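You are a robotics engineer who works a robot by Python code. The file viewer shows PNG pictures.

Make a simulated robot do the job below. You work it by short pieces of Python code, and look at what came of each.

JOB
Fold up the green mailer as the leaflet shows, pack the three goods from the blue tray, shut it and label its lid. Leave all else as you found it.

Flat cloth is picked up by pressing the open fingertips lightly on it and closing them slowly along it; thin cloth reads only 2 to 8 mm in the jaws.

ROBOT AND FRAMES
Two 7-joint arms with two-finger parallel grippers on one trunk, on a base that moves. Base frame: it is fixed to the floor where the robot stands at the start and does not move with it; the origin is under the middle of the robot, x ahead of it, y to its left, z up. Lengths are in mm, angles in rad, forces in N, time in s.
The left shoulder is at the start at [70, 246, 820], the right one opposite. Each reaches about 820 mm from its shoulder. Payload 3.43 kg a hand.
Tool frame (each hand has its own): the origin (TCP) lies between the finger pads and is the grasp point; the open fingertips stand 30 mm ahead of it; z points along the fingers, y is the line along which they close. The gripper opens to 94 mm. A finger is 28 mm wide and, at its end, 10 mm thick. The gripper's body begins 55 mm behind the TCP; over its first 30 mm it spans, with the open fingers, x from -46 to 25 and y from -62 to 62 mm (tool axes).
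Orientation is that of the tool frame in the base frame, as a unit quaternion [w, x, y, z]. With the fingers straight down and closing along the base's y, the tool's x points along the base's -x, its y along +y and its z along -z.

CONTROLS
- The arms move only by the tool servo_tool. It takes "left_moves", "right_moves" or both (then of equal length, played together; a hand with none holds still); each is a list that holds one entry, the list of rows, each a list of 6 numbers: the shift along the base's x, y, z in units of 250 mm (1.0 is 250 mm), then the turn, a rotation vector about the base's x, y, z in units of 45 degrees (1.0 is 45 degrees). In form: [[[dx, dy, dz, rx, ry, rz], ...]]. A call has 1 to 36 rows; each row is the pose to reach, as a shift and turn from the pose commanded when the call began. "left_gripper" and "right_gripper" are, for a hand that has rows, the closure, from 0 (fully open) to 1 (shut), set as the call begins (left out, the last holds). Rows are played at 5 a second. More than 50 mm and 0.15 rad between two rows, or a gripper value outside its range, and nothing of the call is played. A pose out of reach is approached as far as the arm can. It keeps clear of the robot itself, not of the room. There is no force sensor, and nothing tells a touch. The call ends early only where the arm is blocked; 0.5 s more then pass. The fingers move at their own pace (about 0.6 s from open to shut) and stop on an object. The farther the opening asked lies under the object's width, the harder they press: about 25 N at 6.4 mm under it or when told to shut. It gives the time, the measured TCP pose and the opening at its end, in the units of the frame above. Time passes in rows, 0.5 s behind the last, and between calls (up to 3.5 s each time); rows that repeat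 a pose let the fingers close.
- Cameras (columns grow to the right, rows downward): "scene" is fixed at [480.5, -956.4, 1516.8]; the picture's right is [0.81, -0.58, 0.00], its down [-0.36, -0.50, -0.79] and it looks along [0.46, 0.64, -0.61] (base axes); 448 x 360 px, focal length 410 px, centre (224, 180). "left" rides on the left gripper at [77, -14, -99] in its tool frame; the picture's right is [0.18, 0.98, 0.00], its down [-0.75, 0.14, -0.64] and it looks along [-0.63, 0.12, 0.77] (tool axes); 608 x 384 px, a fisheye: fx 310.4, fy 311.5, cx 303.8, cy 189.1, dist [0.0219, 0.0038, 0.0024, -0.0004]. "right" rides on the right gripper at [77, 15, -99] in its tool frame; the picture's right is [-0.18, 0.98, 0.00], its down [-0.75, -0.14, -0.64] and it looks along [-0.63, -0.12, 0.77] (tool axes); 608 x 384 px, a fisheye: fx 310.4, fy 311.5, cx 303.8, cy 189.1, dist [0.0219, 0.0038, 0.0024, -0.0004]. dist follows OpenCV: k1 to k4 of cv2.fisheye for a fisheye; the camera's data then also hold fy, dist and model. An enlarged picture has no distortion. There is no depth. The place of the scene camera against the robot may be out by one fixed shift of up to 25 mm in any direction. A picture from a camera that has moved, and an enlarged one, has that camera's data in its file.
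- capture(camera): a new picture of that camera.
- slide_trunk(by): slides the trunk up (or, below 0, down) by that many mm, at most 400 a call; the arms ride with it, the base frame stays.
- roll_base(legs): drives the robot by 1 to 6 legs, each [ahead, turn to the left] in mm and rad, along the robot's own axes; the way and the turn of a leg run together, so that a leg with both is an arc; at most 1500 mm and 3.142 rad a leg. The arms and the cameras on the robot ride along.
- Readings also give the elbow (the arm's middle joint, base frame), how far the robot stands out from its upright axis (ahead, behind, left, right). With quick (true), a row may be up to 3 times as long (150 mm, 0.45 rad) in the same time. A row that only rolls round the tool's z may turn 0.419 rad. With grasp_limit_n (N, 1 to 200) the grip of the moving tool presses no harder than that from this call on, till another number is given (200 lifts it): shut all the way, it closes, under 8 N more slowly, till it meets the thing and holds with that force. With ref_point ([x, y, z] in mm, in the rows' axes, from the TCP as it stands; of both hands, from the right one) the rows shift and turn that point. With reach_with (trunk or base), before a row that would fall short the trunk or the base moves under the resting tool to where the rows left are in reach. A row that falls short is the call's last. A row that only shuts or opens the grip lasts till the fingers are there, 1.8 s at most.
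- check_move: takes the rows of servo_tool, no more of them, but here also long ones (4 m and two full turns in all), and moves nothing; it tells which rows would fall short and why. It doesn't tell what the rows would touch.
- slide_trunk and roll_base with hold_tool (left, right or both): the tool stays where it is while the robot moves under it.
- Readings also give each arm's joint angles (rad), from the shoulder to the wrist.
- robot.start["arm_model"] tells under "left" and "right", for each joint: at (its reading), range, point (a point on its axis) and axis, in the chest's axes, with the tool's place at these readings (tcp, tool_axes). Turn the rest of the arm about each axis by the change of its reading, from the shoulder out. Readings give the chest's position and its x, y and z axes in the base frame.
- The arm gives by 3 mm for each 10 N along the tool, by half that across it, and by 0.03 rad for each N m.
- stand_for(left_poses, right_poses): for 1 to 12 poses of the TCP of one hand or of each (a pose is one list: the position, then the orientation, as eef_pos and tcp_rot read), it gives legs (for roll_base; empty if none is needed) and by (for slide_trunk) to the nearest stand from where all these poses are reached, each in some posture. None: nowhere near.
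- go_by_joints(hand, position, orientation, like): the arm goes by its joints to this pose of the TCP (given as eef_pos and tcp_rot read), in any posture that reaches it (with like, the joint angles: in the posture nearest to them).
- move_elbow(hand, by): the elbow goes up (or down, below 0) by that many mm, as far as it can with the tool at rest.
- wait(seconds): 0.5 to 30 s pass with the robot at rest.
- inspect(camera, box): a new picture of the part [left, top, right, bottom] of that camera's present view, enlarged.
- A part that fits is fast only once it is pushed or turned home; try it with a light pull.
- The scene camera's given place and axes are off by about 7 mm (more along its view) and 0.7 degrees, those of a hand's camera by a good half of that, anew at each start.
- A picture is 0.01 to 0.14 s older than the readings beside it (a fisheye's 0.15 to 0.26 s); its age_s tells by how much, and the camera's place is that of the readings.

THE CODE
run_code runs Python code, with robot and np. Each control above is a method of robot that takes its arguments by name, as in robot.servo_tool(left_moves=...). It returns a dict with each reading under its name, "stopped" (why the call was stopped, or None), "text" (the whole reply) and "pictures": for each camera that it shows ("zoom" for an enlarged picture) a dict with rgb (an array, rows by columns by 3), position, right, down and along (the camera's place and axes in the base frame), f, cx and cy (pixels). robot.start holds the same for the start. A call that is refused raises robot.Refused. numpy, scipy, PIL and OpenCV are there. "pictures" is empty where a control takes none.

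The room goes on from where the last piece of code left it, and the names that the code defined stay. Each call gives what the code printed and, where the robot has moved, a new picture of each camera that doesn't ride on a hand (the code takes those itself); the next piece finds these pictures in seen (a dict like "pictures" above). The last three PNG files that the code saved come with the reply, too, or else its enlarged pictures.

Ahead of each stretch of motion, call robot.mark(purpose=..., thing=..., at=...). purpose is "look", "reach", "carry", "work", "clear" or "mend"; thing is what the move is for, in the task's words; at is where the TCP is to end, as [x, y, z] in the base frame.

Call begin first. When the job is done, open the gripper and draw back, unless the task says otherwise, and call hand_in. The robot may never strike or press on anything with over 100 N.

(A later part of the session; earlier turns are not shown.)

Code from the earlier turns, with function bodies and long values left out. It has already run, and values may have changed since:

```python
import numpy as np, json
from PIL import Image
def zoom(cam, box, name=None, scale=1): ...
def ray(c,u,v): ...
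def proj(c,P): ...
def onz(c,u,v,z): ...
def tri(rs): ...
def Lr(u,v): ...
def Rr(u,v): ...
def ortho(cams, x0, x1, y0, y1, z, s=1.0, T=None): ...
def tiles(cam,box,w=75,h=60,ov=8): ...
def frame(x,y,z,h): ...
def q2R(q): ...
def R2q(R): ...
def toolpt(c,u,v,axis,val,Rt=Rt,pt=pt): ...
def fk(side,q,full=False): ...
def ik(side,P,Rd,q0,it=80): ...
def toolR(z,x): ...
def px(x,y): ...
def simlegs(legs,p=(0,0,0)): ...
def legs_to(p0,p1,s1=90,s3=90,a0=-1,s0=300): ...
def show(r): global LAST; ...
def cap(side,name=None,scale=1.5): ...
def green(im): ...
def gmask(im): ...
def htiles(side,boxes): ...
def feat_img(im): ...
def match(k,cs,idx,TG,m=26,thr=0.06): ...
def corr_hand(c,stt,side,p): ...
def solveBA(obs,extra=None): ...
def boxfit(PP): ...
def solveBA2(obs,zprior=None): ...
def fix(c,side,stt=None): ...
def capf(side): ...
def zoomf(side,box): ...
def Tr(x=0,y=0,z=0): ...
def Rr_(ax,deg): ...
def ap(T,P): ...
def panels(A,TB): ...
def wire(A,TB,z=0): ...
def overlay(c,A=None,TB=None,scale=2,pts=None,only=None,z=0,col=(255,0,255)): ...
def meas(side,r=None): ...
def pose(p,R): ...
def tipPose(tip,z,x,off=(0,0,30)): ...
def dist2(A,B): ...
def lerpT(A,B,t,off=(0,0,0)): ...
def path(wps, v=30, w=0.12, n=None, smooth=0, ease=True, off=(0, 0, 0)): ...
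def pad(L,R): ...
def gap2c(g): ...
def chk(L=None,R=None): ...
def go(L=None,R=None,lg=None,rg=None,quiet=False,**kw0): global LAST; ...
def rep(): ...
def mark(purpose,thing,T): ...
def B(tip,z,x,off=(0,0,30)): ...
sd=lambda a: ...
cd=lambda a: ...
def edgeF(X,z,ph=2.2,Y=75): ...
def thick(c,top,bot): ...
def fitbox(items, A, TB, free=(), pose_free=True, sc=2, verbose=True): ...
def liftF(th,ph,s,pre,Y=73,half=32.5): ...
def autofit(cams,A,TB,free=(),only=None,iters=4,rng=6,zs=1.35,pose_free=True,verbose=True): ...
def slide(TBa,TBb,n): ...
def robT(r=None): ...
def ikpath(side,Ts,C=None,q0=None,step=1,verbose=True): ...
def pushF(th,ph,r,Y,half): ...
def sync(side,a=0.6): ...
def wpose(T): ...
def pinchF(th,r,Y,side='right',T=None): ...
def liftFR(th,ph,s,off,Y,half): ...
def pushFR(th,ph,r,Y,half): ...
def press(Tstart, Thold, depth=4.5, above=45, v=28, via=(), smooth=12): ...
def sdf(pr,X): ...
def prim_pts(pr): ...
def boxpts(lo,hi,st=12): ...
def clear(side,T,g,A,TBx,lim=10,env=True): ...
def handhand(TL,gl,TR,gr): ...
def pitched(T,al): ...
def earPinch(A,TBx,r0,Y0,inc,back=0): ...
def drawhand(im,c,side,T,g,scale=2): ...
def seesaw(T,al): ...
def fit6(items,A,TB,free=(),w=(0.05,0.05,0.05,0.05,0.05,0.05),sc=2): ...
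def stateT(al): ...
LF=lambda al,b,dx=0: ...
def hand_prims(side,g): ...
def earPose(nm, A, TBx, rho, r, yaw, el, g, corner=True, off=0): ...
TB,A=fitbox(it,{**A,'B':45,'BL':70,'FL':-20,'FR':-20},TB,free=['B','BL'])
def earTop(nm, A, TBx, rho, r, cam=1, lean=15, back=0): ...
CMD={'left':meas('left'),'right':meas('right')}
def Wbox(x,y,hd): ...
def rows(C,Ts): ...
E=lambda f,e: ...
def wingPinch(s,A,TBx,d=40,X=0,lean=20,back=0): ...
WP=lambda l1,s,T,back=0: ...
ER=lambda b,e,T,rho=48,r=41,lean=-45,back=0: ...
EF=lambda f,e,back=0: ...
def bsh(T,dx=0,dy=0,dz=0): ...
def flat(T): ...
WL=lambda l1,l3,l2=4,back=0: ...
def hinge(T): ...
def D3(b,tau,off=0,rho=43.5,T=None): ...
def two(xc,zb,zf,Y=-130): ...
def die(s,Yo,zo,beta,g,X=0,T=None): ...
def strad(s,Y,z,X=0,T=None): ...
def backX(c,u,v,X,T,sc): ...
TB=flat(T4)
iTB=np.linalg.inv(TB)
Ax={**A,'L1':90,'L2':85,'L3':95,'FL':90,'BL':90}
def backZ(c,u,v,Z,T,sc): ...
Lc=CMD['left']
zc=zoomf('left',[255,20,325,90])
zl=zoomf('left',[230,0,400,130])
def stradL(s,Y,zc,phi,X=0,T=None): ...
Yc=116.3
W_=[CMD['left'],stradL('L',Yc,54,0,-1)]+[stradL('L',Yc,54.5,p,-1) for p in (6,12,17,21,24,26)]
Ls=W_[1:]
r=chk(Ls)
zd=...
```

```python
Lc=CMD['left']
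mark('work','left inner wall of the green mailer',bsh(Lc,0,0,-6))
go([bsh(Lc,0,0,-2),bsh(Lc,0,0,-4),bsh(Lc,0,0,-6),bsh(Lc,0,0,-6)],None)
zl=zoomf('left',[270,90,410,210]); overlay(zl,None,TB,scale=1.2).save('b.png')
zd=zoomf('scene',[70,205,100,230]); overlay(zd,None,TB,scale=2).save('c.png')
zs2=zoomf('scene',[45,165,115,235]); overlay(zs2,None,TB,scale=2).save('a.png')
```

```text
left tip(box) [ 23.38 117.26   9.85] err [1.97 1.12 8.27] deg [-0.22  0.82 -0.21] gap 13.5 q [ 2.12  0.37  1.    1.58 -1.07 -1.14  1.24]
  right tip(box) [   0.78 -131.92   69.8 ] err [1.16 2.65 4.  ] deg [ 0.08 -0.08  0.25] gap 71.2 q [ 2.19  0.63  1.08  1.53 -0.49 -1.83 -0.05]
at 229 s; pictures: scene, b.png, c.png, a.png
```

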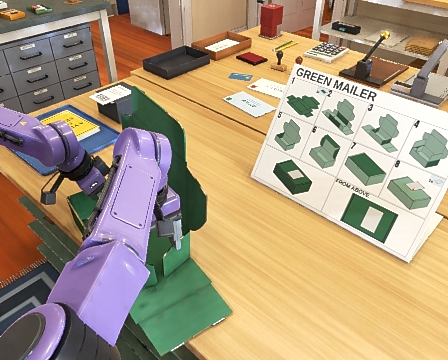

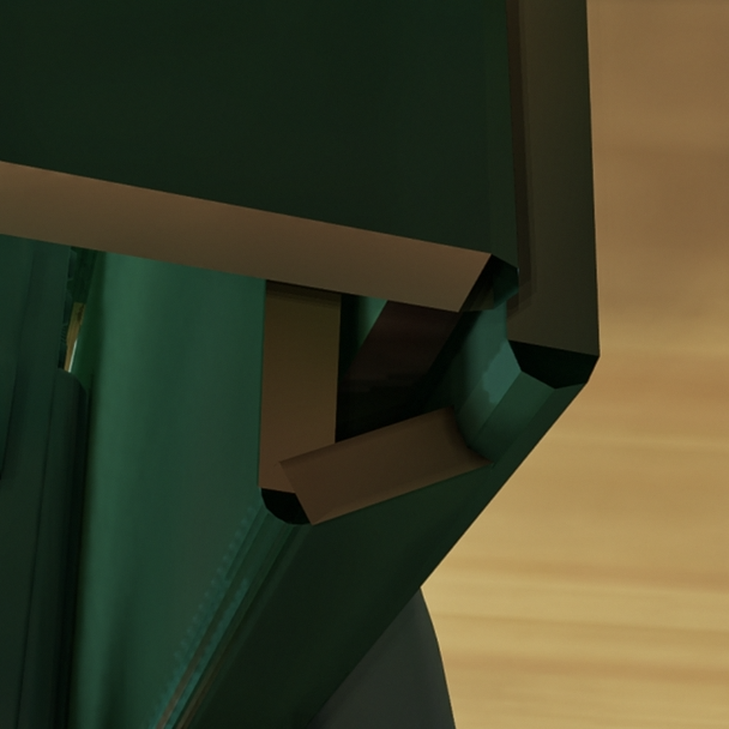

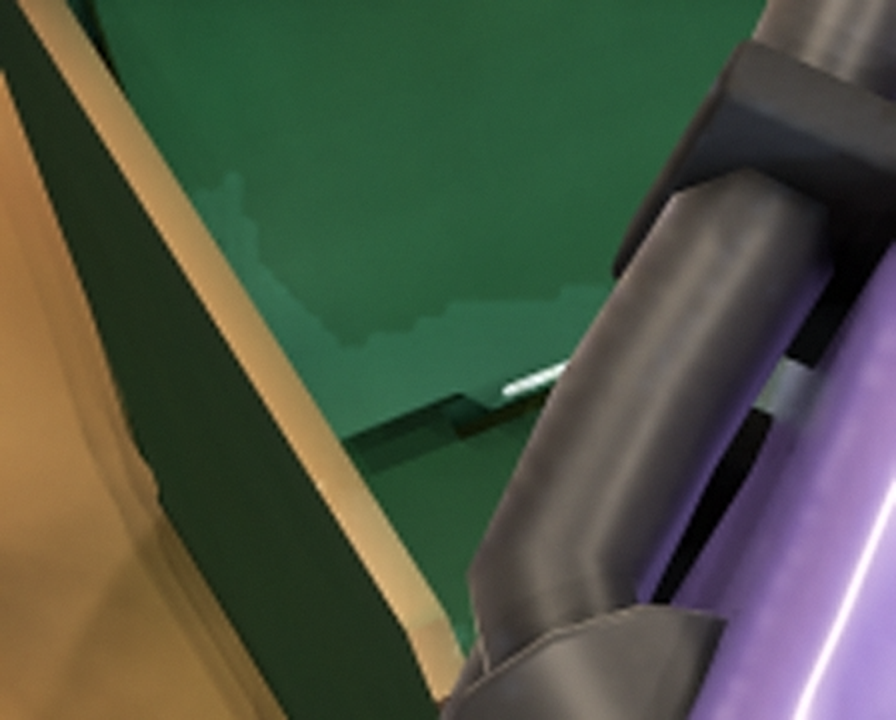

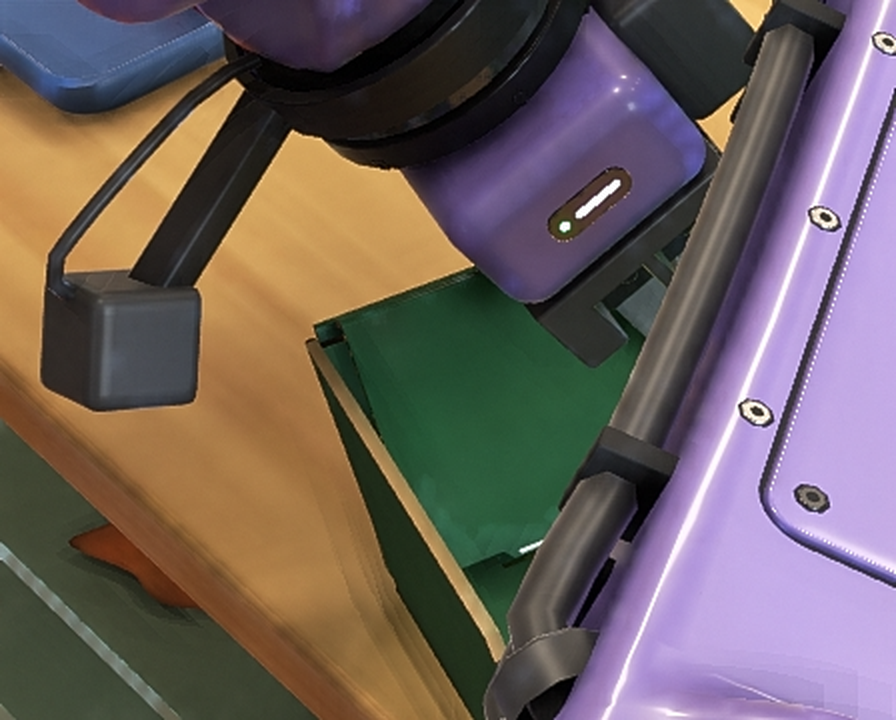

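```python
cr=capf('right'); cl=capf('left')
zd=zoomf('scene',[80,213,95,225]); im=np.array(overlay(zd,None,TB,scale=2)).astype(float); im=np.clip((im/255)**0.6*255*1.2,0,255).astype('uint8'); Image.fromarray(im).save('a.png')
P0=ap(TB,(-50,113,0)); u0=proj(zd,P0[None])[0]
for d in np.eye(3): print((proj(zd,(P0+TB[:3,:3]@d)[None])[0]-u0)*2)
zs2=zoomf('scene',[65,175,110,215]); drawhand(overlay(zs2,Ax,TB@Tr(2,-2,0)@Rr_('z',-1),scale=2),zs2,'left',meas('left'),13).save('b.png')
zl=zoomf('left',[270,90,410,210]); im=np.array(overlay(zl,None,TB,scale=1.5)).astype(float); im=np.clip((im/255)**0.55*255*1.2,0,255).astype('uint8'); Image.fromarray(im).save('c.png')
Tq=TB@Tr(2,-2,0)@Rr_('z',-1)
for nm,(u,v),X in [('inner top in',(261,488),-76),('inner top out',(337,492),-76),('spine top a',(313,523),-76.2),('spine top b',(490,461),-76.2),('spine under b',(455,408),-76.2),('outer top in',(510,340),-80),('outer top out',(599,356),-80),('front top',(460,311),-82),('front top o',(492,255),-84.6)]:
    print(nm,backX(zl,u,v,X,Tq,1.2))
```

```text
[13.58 -5.62]
[-5.24 -7.82]
[ -2.82 -10.35]
inner top in [-76.   114.5   77.17]
inner top out [-76.   116.52  76.92]
spine top a [-76.2  115.87  78.05]
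spine top b [-76.2  120.64  75.35]
spine under b [-76.2  119.66  73.87]
outer top in [-80.   119.71  74.16]
outer top out [-80.   122.04  74.17]
front top [-82.   117.69  75.09]
front top o [-84.6  117.46  75.47]
at 229 s; pictures: a.png, b.png, c.png
```

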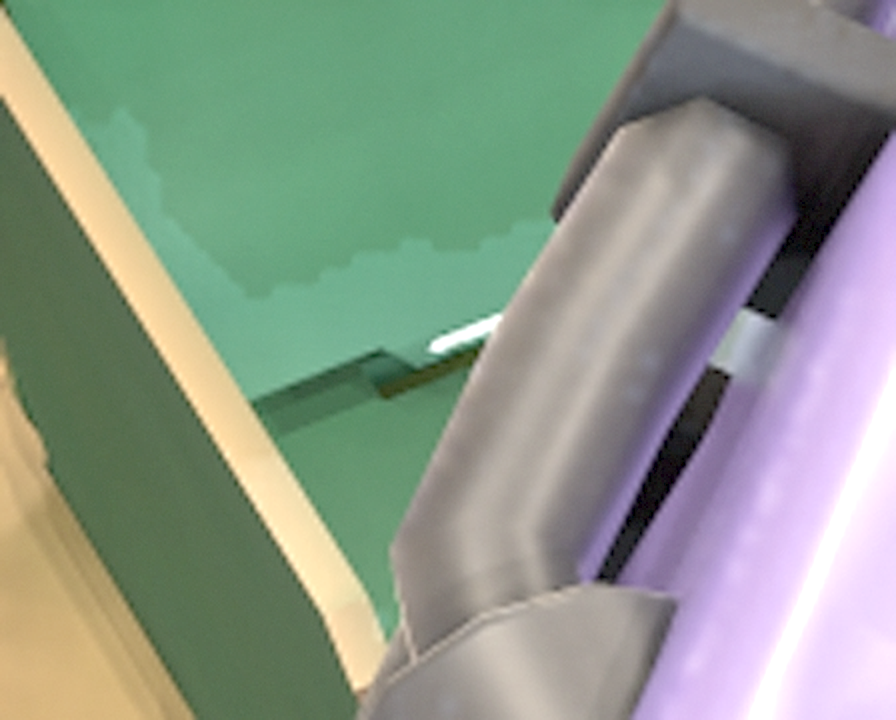

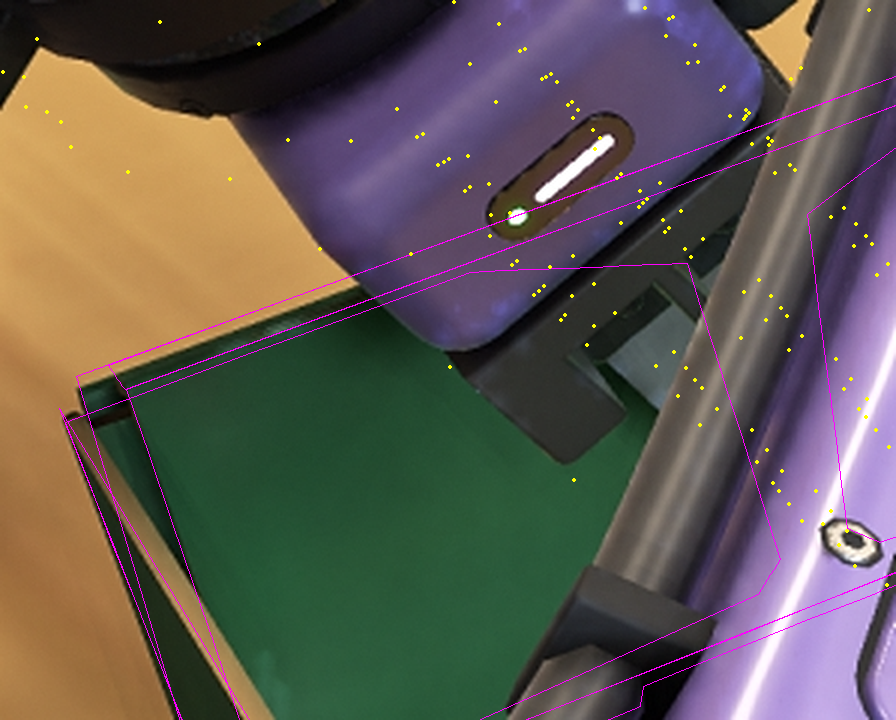

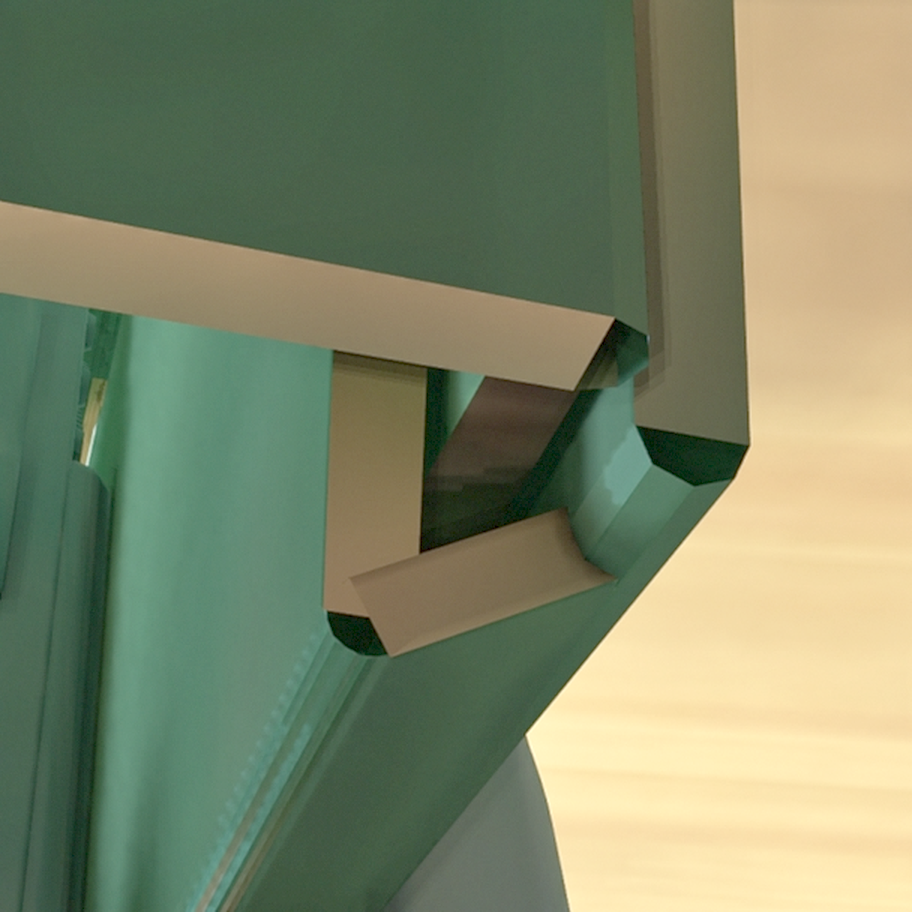

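```python
Lc=CMD['left']
def lean(T,deg,dz):
    X=iTB@T; p=X[:3,3].copy(); X=Rr_('y',-deg)@X; X[:3,3]=p+[0,0,dz]; return TB@X
print(np.round((iTB@lean(Lc,2.6,-4))[:3,2],3),np.round((iTB@Lc)[:3,2],3))
mark('work','left inner wall of the green mailer',lean(Lc,2.8,-4))
go([lean(Lc,1,-1.3),lean(Lc,2,-2.7),lean(Lc,2.8,-4),lean(Lc,2.8,-4)],None)
zl=zoomf('left',[270,90,410,210]); overlay(zl,None,TB,scale=1.2).save('b.png')
zd=zoomf('scene',[70,205,100,230]); overlay(zd,None,TB,scale=2).save('c.png')
```

```text
[ 0.48  0.   -0.88] [ 0.44  0.   -0.9 ]
  left tip(box) [ 23.62 117.48   7.66] err [1.38 1.32 9.67] deg [-0.25  1.84 -0.1 ] gap 14.0 q [ 2.13  0.38  0.98  1.61 -1.13 -1.1   1.27]
  right tip(box) [   0.1  -133.13   69.1 ] err [0.56 1.35 3.3 ] deg [0.24 0.08 0.25] gap 71.2 q [ 2.19  0.63  1.07  1.53 -0.49 -1.83 -0.05]
at 230 s; pictures: scene, b.png, c.png
```

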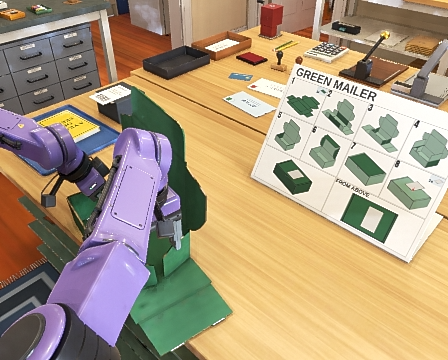

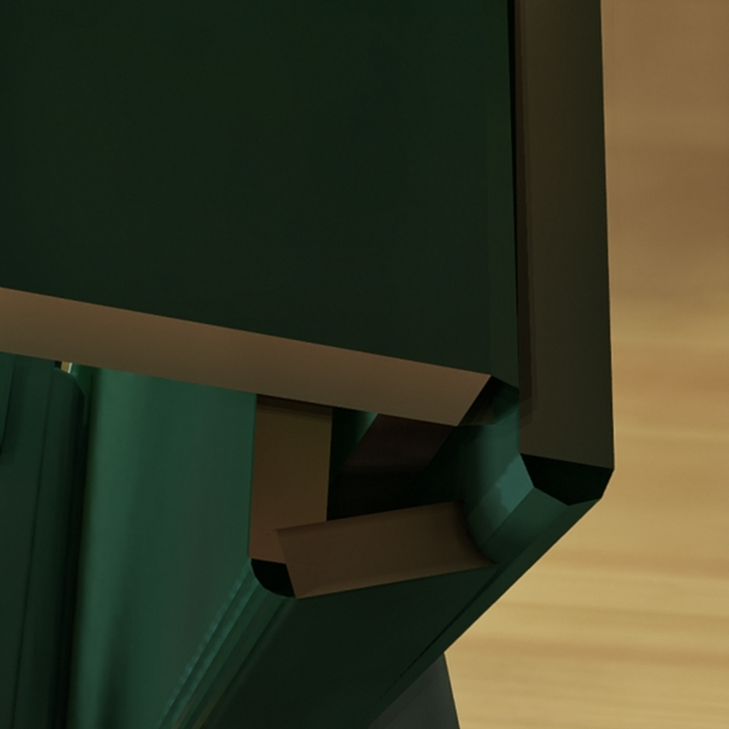

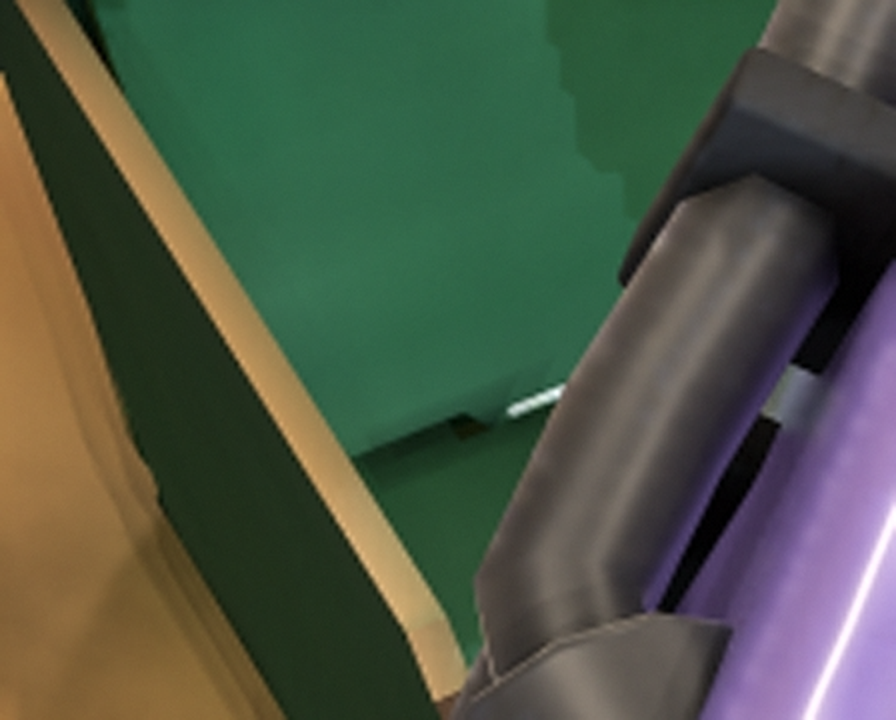

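```python
Lc=CMD['left']
mark('work','left inner wall of the green mailer',lean(Lc,4,-2))
go([lean(Lc,1.4,-0.7),lean(Lc,2.8,-1.4),lean(Lc,4,-2),lean(Lc,4,-2)],None)
zl=zoomf('left',[270,100,410,220]); overlay(zl,None,TB,scale=1.2).save('b.png')
zd=zoomf('scene',[70,205,100,230]); overlay(zd,None,TB,scale=2).save('c.png')
```

```text
left tip(box) [ 26.12 115.73   9.47] err [ 2.57 -0.39 12.77] deg [-0.39  3.   -0.03] gap 14.1 q [ 2.14  0.39  0.97  1.64 -1.2  -1.06  1.32]
  right tip(box) [  -0.   -133.13   69.1 ] err [0.46 1.35 3.3 ] deg [0.24 0.08 0.25] gap 71.2 q [ 2.19  0.63  1.08  1.53 -0.49 -1.83 -0.05]
at 232 s; pictures: scene, b.png, c.png
```

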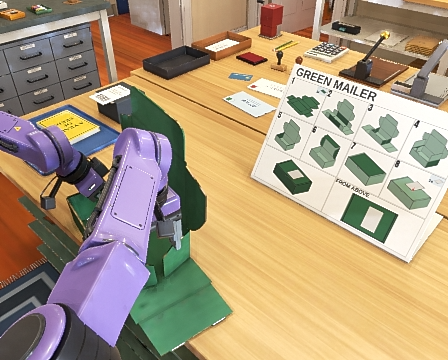

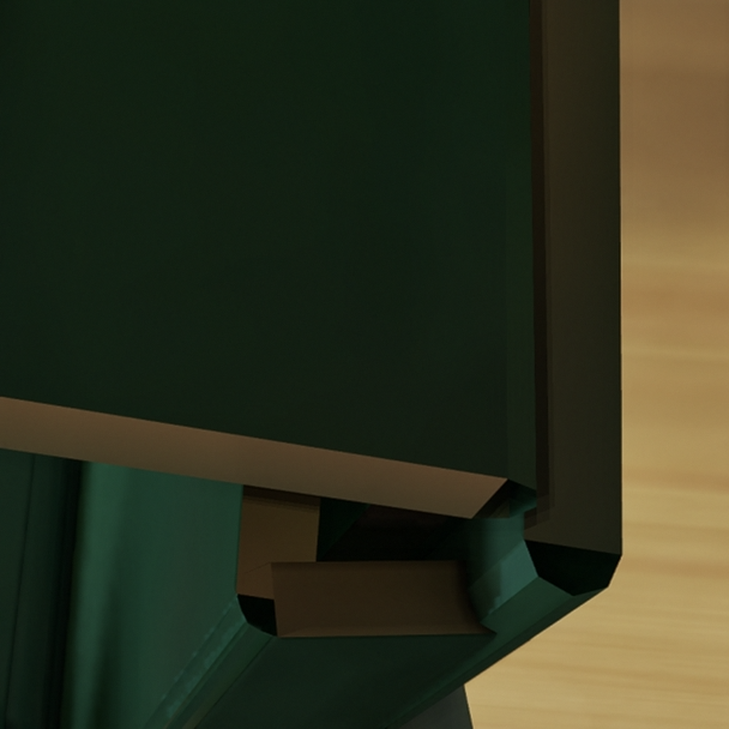

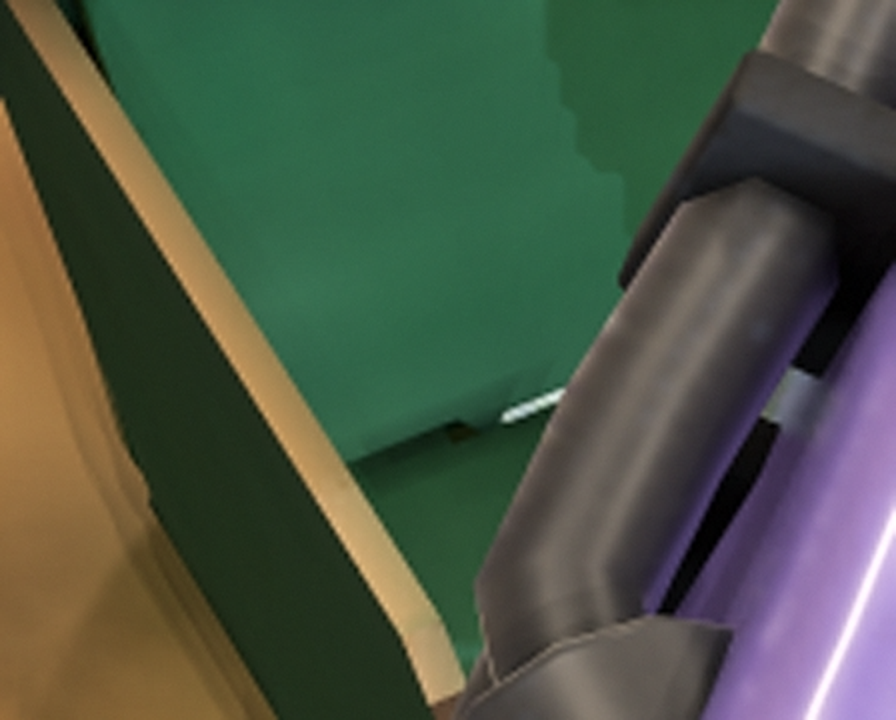

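```python
Lc=CMD['left']
go([lean(Lc,1.1,-1),lean(Lc,2.2,-2),lean(Lc,2.2,-2)],None)
zl=zoomf('left',[270,110,410,230]); overlay(zl,None,TB,scale=1.2).save('b.png')
zd=zoomf('scene',[70,205,100,230]); overlay(zd,None,TB,scale=2).save('c.png')
```

```text
left tip(box) [ 28.19 116.57  13.54] err [ 3.37  0.31 18.07] deg [ 0.22  2.37 -0.45] gap 14.3 q [ 2.15  0.39  0.96  1.67 -1.28 -1.02  1.35]
  right tip(box) [  -0.4  -133.43   69.1 ] err [0.06 1.05 3.3 ] deg [0.24 0.08 0.25] gap 71.0 q [ 2.19  0.63  1.08  1.53 -0.49 -1.83 -0.05]
at 233 s; pictures: scene, b.png, c.png
```

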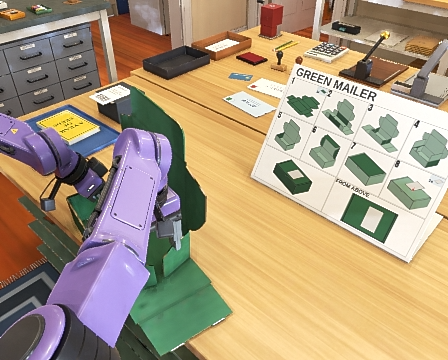

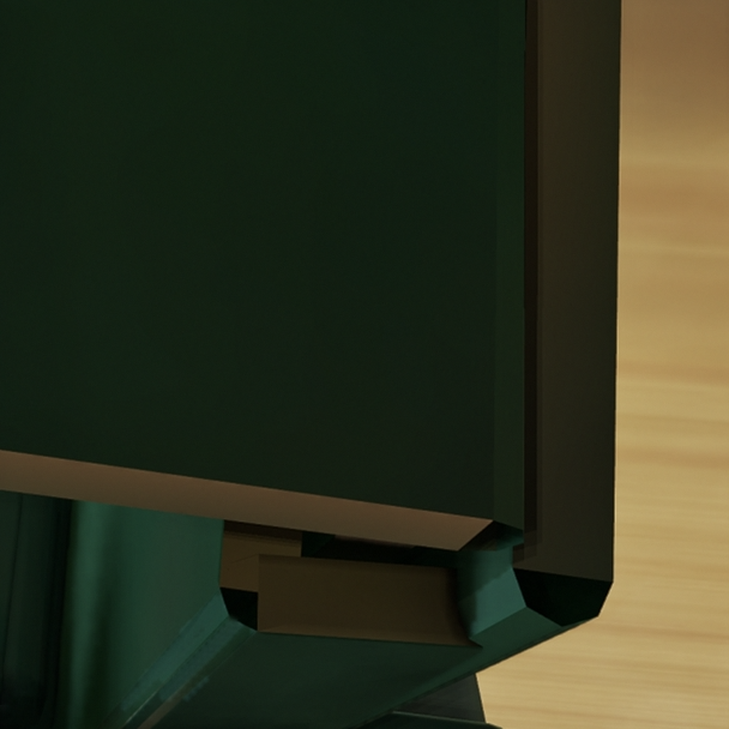

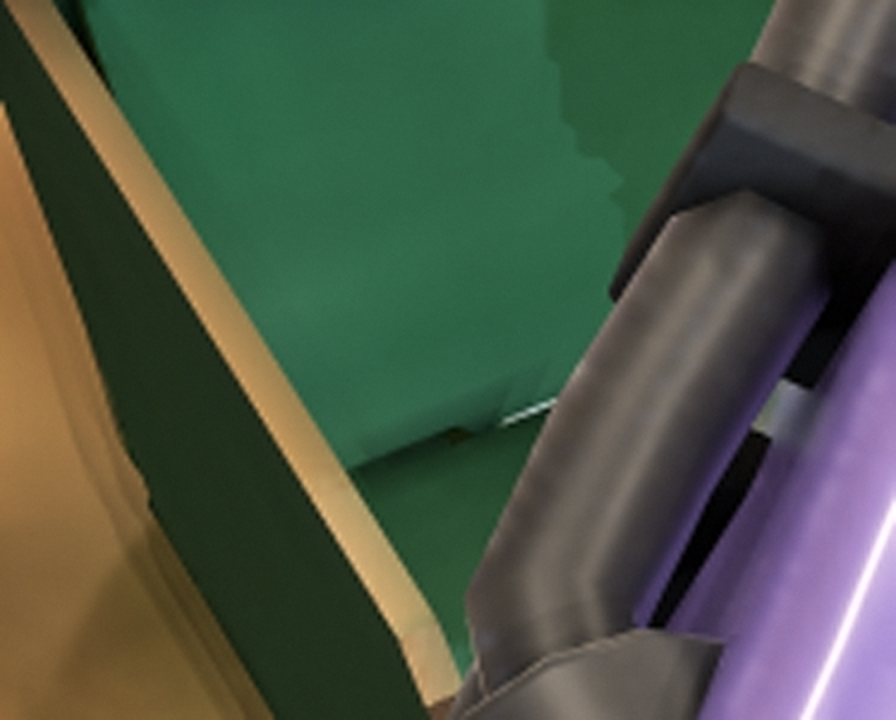

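```python
Lc=CMD['left']
u1=lean(Lc,-2.5,9); u2=lean(Lc,-4,18)
mark('clear','left inner wall of the green mailer',u2)
go([u1,u2],None,quiet=True)
Hd=stradL('L',116.3,62,10,2)
go(path([u2,Hd],v=12,w=0.1),None,lg=30,grasp_limit_n=200)
cl=capf('left'); cr=capf('right'); zs=zoomf('scene',[20,80,260,350])
Ax={**A,'L1':90,'L2':87,'L3':93,'FL':90,'BL':90}
T4,A4=autofit([cl,cr,zs],Ax,TB@Tr(2,-2,0)@Rr_('z',-1),free=(),only=['base','R1','R3','B','F'])
overlay(cl,Ax,T4).save('a.png')
zl=zoomf('left',[240,0,420,150]); overlay(zl,None,TB,scale=1.2).save('b.png')
zd=zoomf('scene',[70,205,100,230]); overlay(zd,None,TB,scale=2).save('c.png')
```

```text
left tip(box) [ 11.94 117.46  11.08] err [0.8  1.23 0.27] deg [-0.12 -0.21 -0.05] gap 29.9 q [ 2.06  0.28  1.04  1.33 -0.7  -1.44  1.12]
  right tip(box) [  -0.06 -133.06   69.1 ] err [0.36 1.55 3.3 ] deg [0.   0.   0.33] gap 71.2 q [ 2.19  0.64  1.07  1.54 -0.49 -1.83 -0.05]
n 50 med res 0.46 box in W [77.68 -6.18] -11.76 {}
at 235 s; pictures: scene, a.png, b.png, c.png
```

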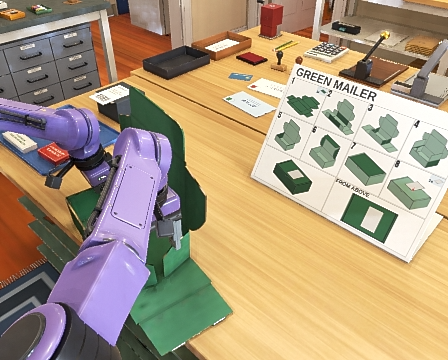

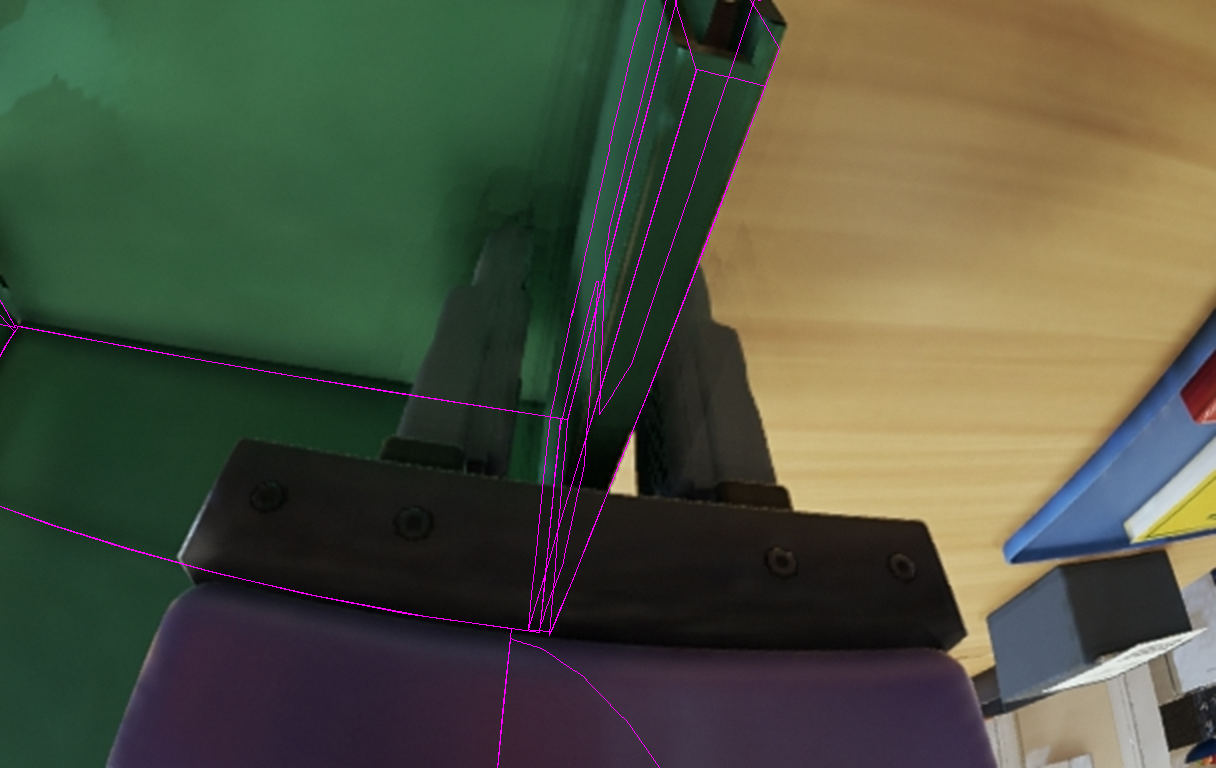

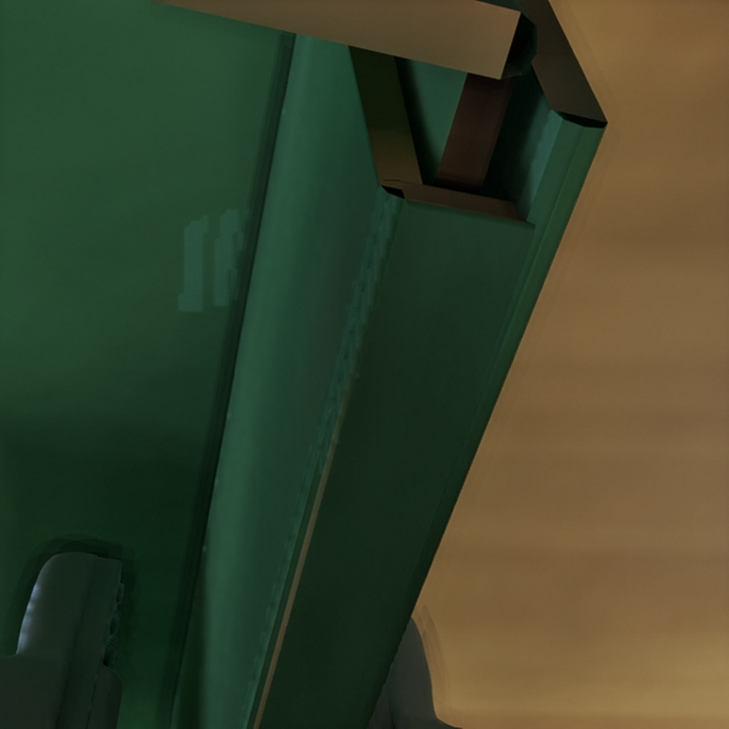

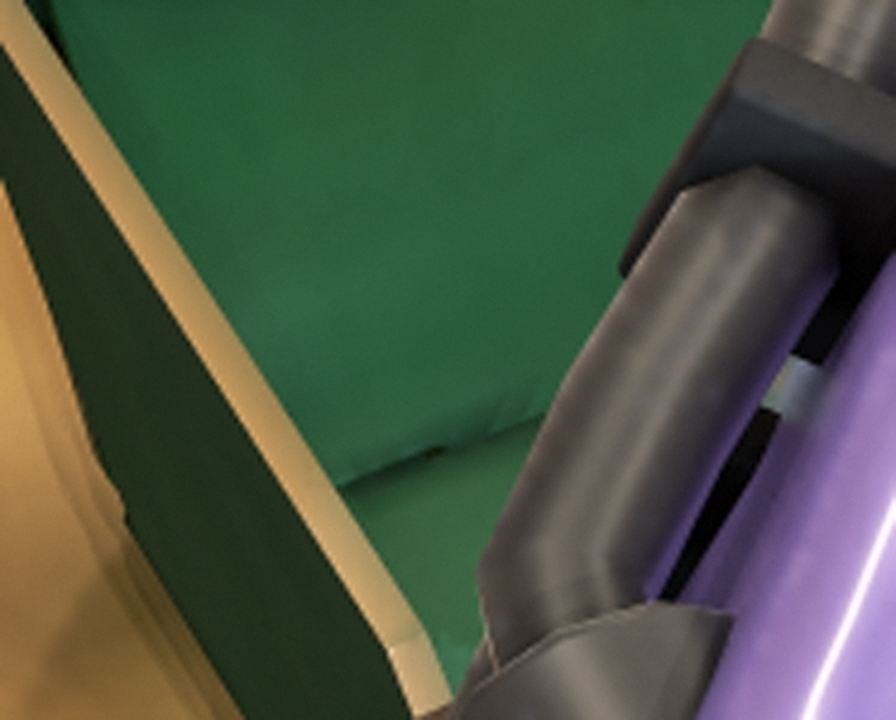

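```python
TB=flat(T4@Tr(-0.7,-0.7,0)); iTB=np.linalg.inv(TB)
A.update(L1=90,L2=88,L3=92,FL=90,BL=90,B=84,F=84,BR=74,FR=74,lid=0)
Hh=B((3,78,0),(0,-sd(1.5),-cd(1.5)),(-1,0,0)); print(ap(iTB@Hh,(0,-45,30)),ap(iTB@Hh,(0,45,30)),ap(iTB@Hh,(0,55,30)))
Hh=B((3,78,1.2),(0,-sd(1.5),-cd(1.5)),(-1,0,0)); print(ap(iTB@Hh,(0,-45,30)),ap(iTB@Hh,(0,45,30)),clear('left',Hh,90,A,TB,lim=15))
SD=lambda Y,z,l=8:B((0,Y,z),(0,sd(l),-cd(l)),(0,-1,0))
Rc=CMD['right']
Rs1=path([Rc,bsh(Rc,0,-2,14),SD(-156,72,3),SD(-156,28,7),SD(-146,14)],v=18,smooth=8)
Rs2=path([SD(-146,14),SD(-58,14)],v=12)
print([clear('right',T,94,A,TB) for T in Rs1]); print(handhand(Hh,90,Rs2[-1],94),clear('right',Rs2[-1],94,{**A,'BR':165,'FR':165},TB))
WR=lambda r1,s,back=0,f=0.15:wingPinch('R',{'R1':r1,'R2':s*f,'R3':s*(1-f)},TB,d=43,X=-48,lean=22,back=back)
print(clear('right',WR(0,0),30,A,TB,lim=25),clear('right',WR(0,0,back=52),30,A,TB,lim=25))
m1=B((-15,-205,50),(0.15,0.45,-0.9),(-0.5,-0.8,-0.3)); m2=B((-55,-285,35),(0.35,0.8,-0.45),(-0.9,0.1,-0.3))
Rs3=path([SD(-58,14),SD(-150,18),m1,m2,WR(0,0,back=55)],v=30,w=0.135,smooth=12)
print([clear('right',T,40,A,TB) for T in Rs3[4:]])
q,o=ikpath('right',Rs1+Rs2+Rs3,verbose=False); print(q,o.min(0),o.max(0))
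for r1,s in [(0,0),(25,0),(50,3),(70,5),(90,8),(60,30),(30,70),(10,100),(0,115),(0,125)]:
    T=WR(r1,s); q,o=ikpath('right',[T],q0=q); print('   ',r1,s,clear('right',T,6.4,{**A,'BR':88,'FR':88,'R1':r1,'R2':s*.15,'R3':s*.85},TB,lim=15),handhand(Hh,90,T,7))
```

```text
[ 3.   33.02  1.18] [  3.   122.98  -1.18] [  3.   132.98  -1.44]
[ 3.   33.02  2.38] [  3.   122.98   0.02] {'f+|base': 1, 'f+|FL': 4, 'f+|BL': 4, 'f+|L1': 1, 'f+|L3': 7, 'f+|table': 2, 'f+|L2': 3, 'carr|FL': 12, 'carr|BL': 10, 'carr|L1': 5, 'carr|L2': 5, 'carr|L3': 11, 'f-|base': 2, 'f-|table': 5, 'body|BL': 13, 'body|L1': 9, 'body|L2': 9, 'body|L3': 9}
[{'f+|FR': 3, 'f-|BR': 3}, {'f+|FR': 7, 'f-|BR': 6}, {}, {}, {'f+|FR': 9, 'f-|BR': 9}, {'f+|FR': 3, 'f-|BR': 3}]
45 {'f+|FR': 3, 'f-|BR': 3}
{'f+|R3': 14, 'f-|R3': 14} {'f+|R3': 19, 'f-|R3': 19}
[{'f+|FR': 6, 'f-|BR': 8}, {}, {}, {}, {}, {}, {}, {}, {}, {}, {}, {}, {}, {}, {}, {}, {}, {}, {}, {}, {}]
[ 1.82  1.97  0.93  2.01  0.28 -1.06 -0.14] [0.   0.   0.36 0.34] [0.   0.   0.89 0.43]
right [ 1.86  1.83  0.85  2.05  0.35 -0.88 -0.29] err 0.0 0.0 mg 0.46 sv 0.27 wrist [ 342. -468. -164.] elbow [  38. -532.  -37.]
    0 0 {'f+|R3': 2, 'f-|R3': 2} 266
right [ 1.6   1.86  1.49  2.23 -0.47 -0.77  0.53] err 0.0 0.0 mg 0.28 sv 0.3 wrist [ 351. -438.  -25.] elbow [  30. -532.   -7.]
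    25 0 {'f+|R3': 2, 'f-|R3': 2} 248
right [ 1.75  1.56  1.74  2.26 -0.95 -1.3   1.43] err 0.0 0.0 mg 0.25 sv 0.39 wrist [ 374. -343.   96.] elbow [ 114. -535.    6.]
    50 3 {'f+|R3': 2, 'f-|R3': 2} 210
right [ 2.03  1.16  1.59  2.15 -0.91 -1.77  1.83] err 0.0 0.0 mg 0.36 sv 0.42 wrist [ 397. -236.  151.] elbow [ 212. -500.   57.]
    70 5 {'f+|R3': 2, 'f-|R3': 2} 166
right [ 2.3   0.7   1.29  1.95 -0.73 -1.99  2.  ] err 0.0 0.0 mg 0.57 sv 0.46 wrist [ 424. -112.  161.] elbow [ 270. -410.  147.]
    90 8 {'f+|R3': 2, 'f-|R3': 2} 90
right [ 2.3   0.97  1.29  2.09 -0.83 -1.88  1.89] err 0.0 0.0 mg 0.42 sv 0.46 wrist [ 408. -186.  153.] elbow [ 231. -468.  113.]
    60 30 {'f+|R3': 2, 'f-|R3': 2} 145
right [ 2.33  0.92  1.16  2.13 -0.86 -1.95  1.92] err 0.0 0.0 mg 0.39 sv 0.47 wrist [ 410. -173.  120.] elbow [ 236. -460.  121.]
    30 70 {'f+|R3': 2, 'f-|R3': 2} 145
right [ 2.37  0.77  1.02  2.12 -0.88 -1.96  1.96] err 0.0 0.0 mg 0.39 sv 0.47 wrist [ 416. -142.   82.] elbow [ 254. -430.  143.]
    10 100 {'f+|R3': 2, 'f-|R3': 2} 127
right [ 2.39  0.66  0.94  2.1  -0.89 -1.92  1.97] err 0.0 0.0 mg 0.41 sv 0.47 wrist [ 419. -124.   60.] elbow [ 265. -405.  159.]
    0 115 {'f+|R3': 2, 'f-|R3': 2, 'body|F': 11} 111
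right [ 2.44  0.44  0.84  2.03 -0.81 -1.93  1.97] err 0.0 0.0 mg 0.48 sv 0.47 wrist [427. -88.  38.] elbow [ 278. -349.  186.]
    0 125 {'f+|R3': 2, 'f+|F': 9, 'f+|FR': 9, 'carr|F': 7, 'carr|FR': 9, 'f-|R3': 2, 'body|F': -4, 'body|FR': 11} 70
at 235 s; pictures: none, as the robot has not moved
```

```python
Hh=B((3,80,1.2),(0,sd(1.5),-cd(1.5)),(-1,0,0))
Ls=path([CMD['left'],bsh(Hh,0,0,6)],v=14,w=0.08)+[bsh(Hh,0,0,2),bsh(Hh,0,0,-1.5),bsh(Hh,0,0,-5)]
mark('reach','base of the green mailer',Hh)
go(Ls,None,lg=90)
mark('reach','right ears of the green mailer',SD(-146,14))
go(None,Rs1[:2],quiet=True)
go(None,Rs1[2:],rg=94)
cl=capf('left'); cr=capf('right'); zs=zoomf('scene',[20,80,260,350])
overlay(cl,A,TB).save('a.png'); overlay(cr,A,TB).save('b.png'); overlay(zs,A,TB).save('c.png')
```

```text
left tip(box) [ 3.95 80.97 -1.4 ] err [0.84 1.33 2.41] deg [-0.7  -0.22 -0.21] gap 89.4 q [ 1.98  0.09  1.04  1.08 -0.47 -1.66  1.11]
  right tip(box) [  -0.21 -132.52   69.1 ] err [0.33 1.56 3.3 ] deg [0.   0.   0.25] gap 71.2 q [ 2.19  0.63  1.07  1.54 -0.49 -1.83 -0.05]
  left tip(box) [ 4.26 80.73 -1.8 ] err [1.14 1.34 2.01] deg [-1.15 -0.22 -0.32] gap 89.5 q [ 1.98  0.09  1.04  1.08 -0.46 -1.66  1.1 ]
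  right tip(box) [   2.1  -145.     13.19] err [ 2.1   0.98 -0.81] deg [ 0.03 -0.06  0.47] gap 93.6 q [ 2.08  0.79  1.09  1.65 -0.65 -1.61 -0.15]
at 239 s; pictures: scene, a.png, b.png, c.png
```

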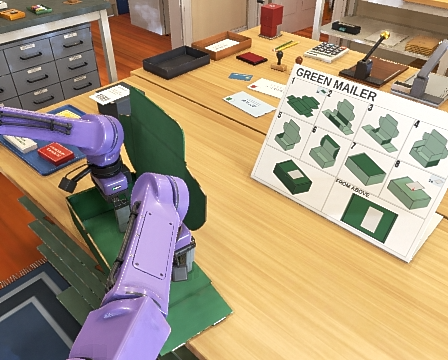

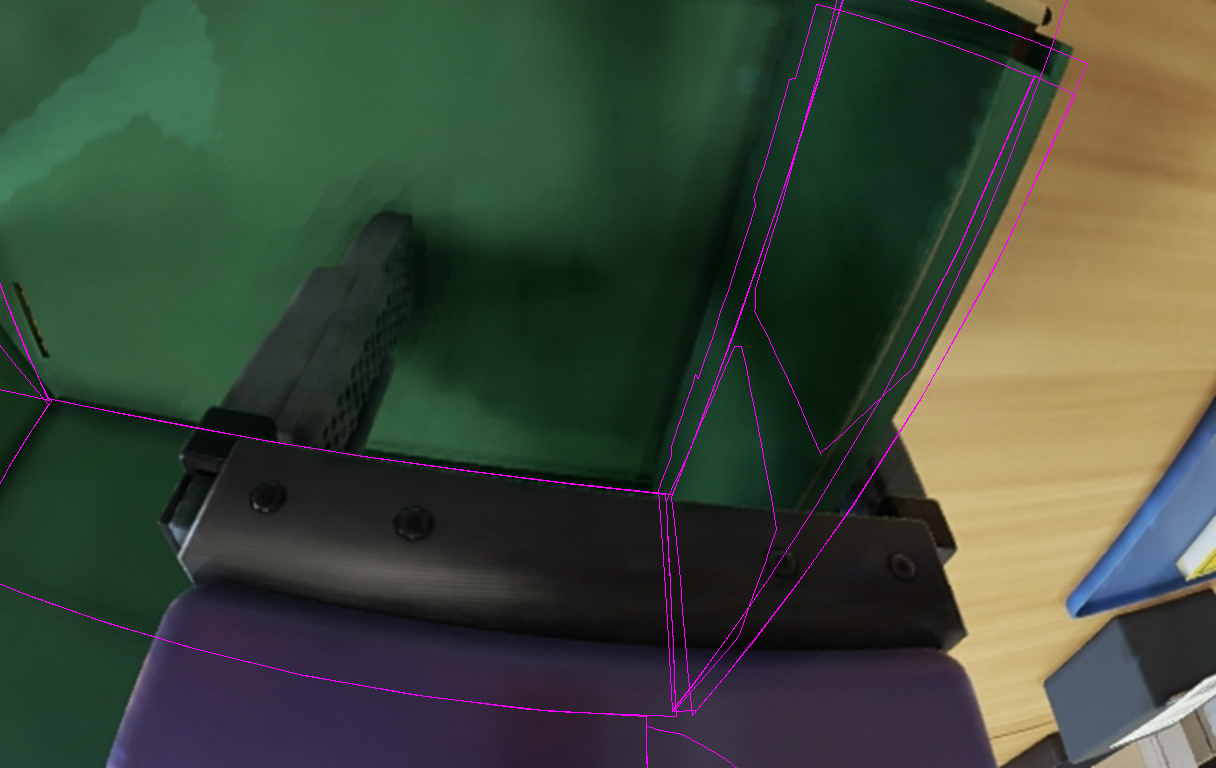

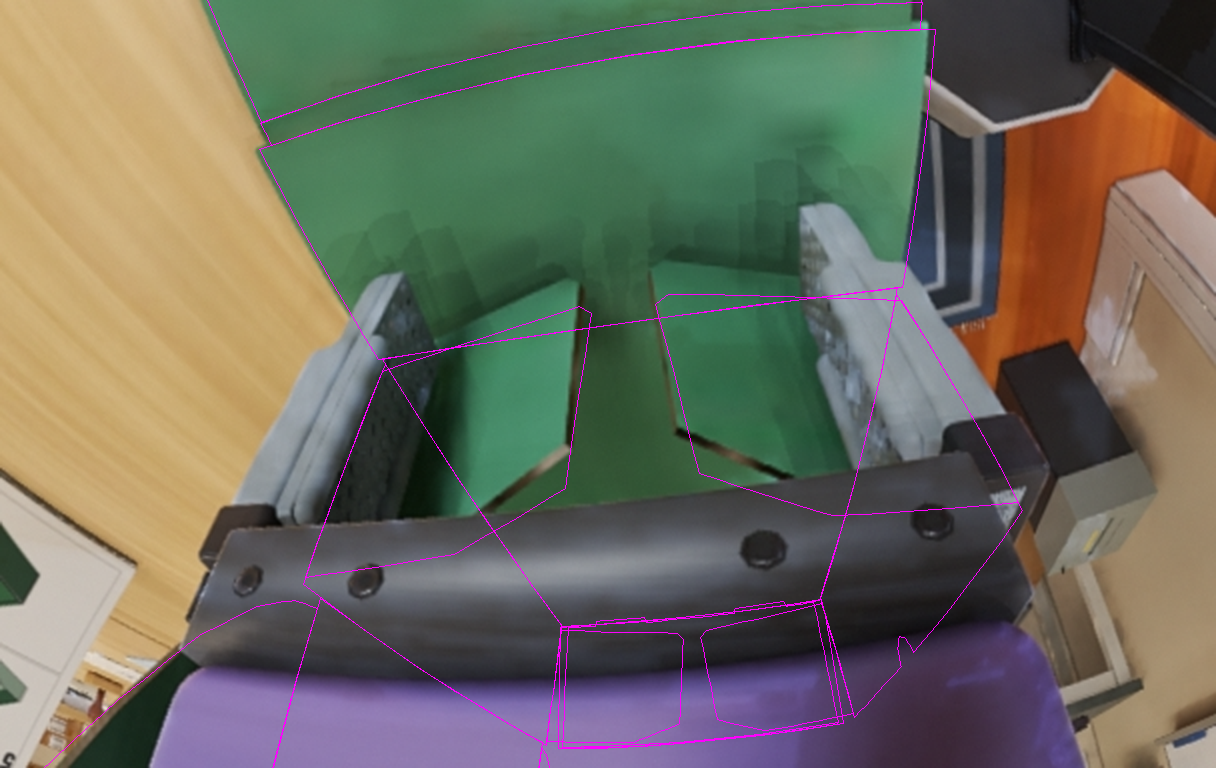

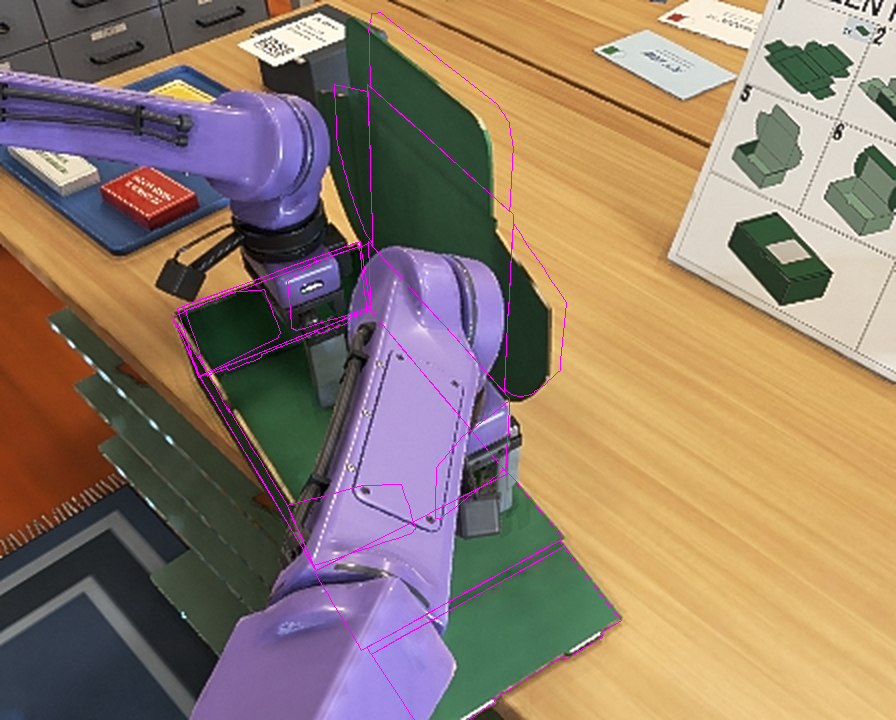

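```python
A.update(B=87,F=86,BR=67,FR=67)
Hh2=B((3,79.5,-6.5),(0,sd(2.8),-cd(2.8)),(-1,0,0))
SD=lambda Y,z,l=8:B((-1,Y,z),(0,sd(l),-cd(l)),(0,-1,0))
Rs2=path([CMD['right'],SD(-60,14)],v=12)
mark('work','right ears of the green mailer',Rs2[-1])
go([Hh2],Rs2)
cl=capf('left'); cr=capf('right'); Ax={**A,'BR':163,'FR':163}
overlay(cl,Ax,TB).save('a.png'); overlay(cr,Ax,TB).save('b.png')
```

```text
left tip(box) [ 4.2  80.71 -1.19] err [1.14 2.02 5.34] deg [-1.54 -0.1  -0.09] gap 89.5 q [ 1.97  0.08  1.06  1.07 -0.48 -1.69  1.12]
  right tip(box) [  0.42 -58.52  13.79] err [ 1.42  1.47 -0.21] deg [ 0.03 -0.06  0.47] gap 93.5 q [ 2.03  0.55  1.13  1.51 -0.62 -1.56 -0.08]
at 242 s; pictures: scene, a.png, b.png
```

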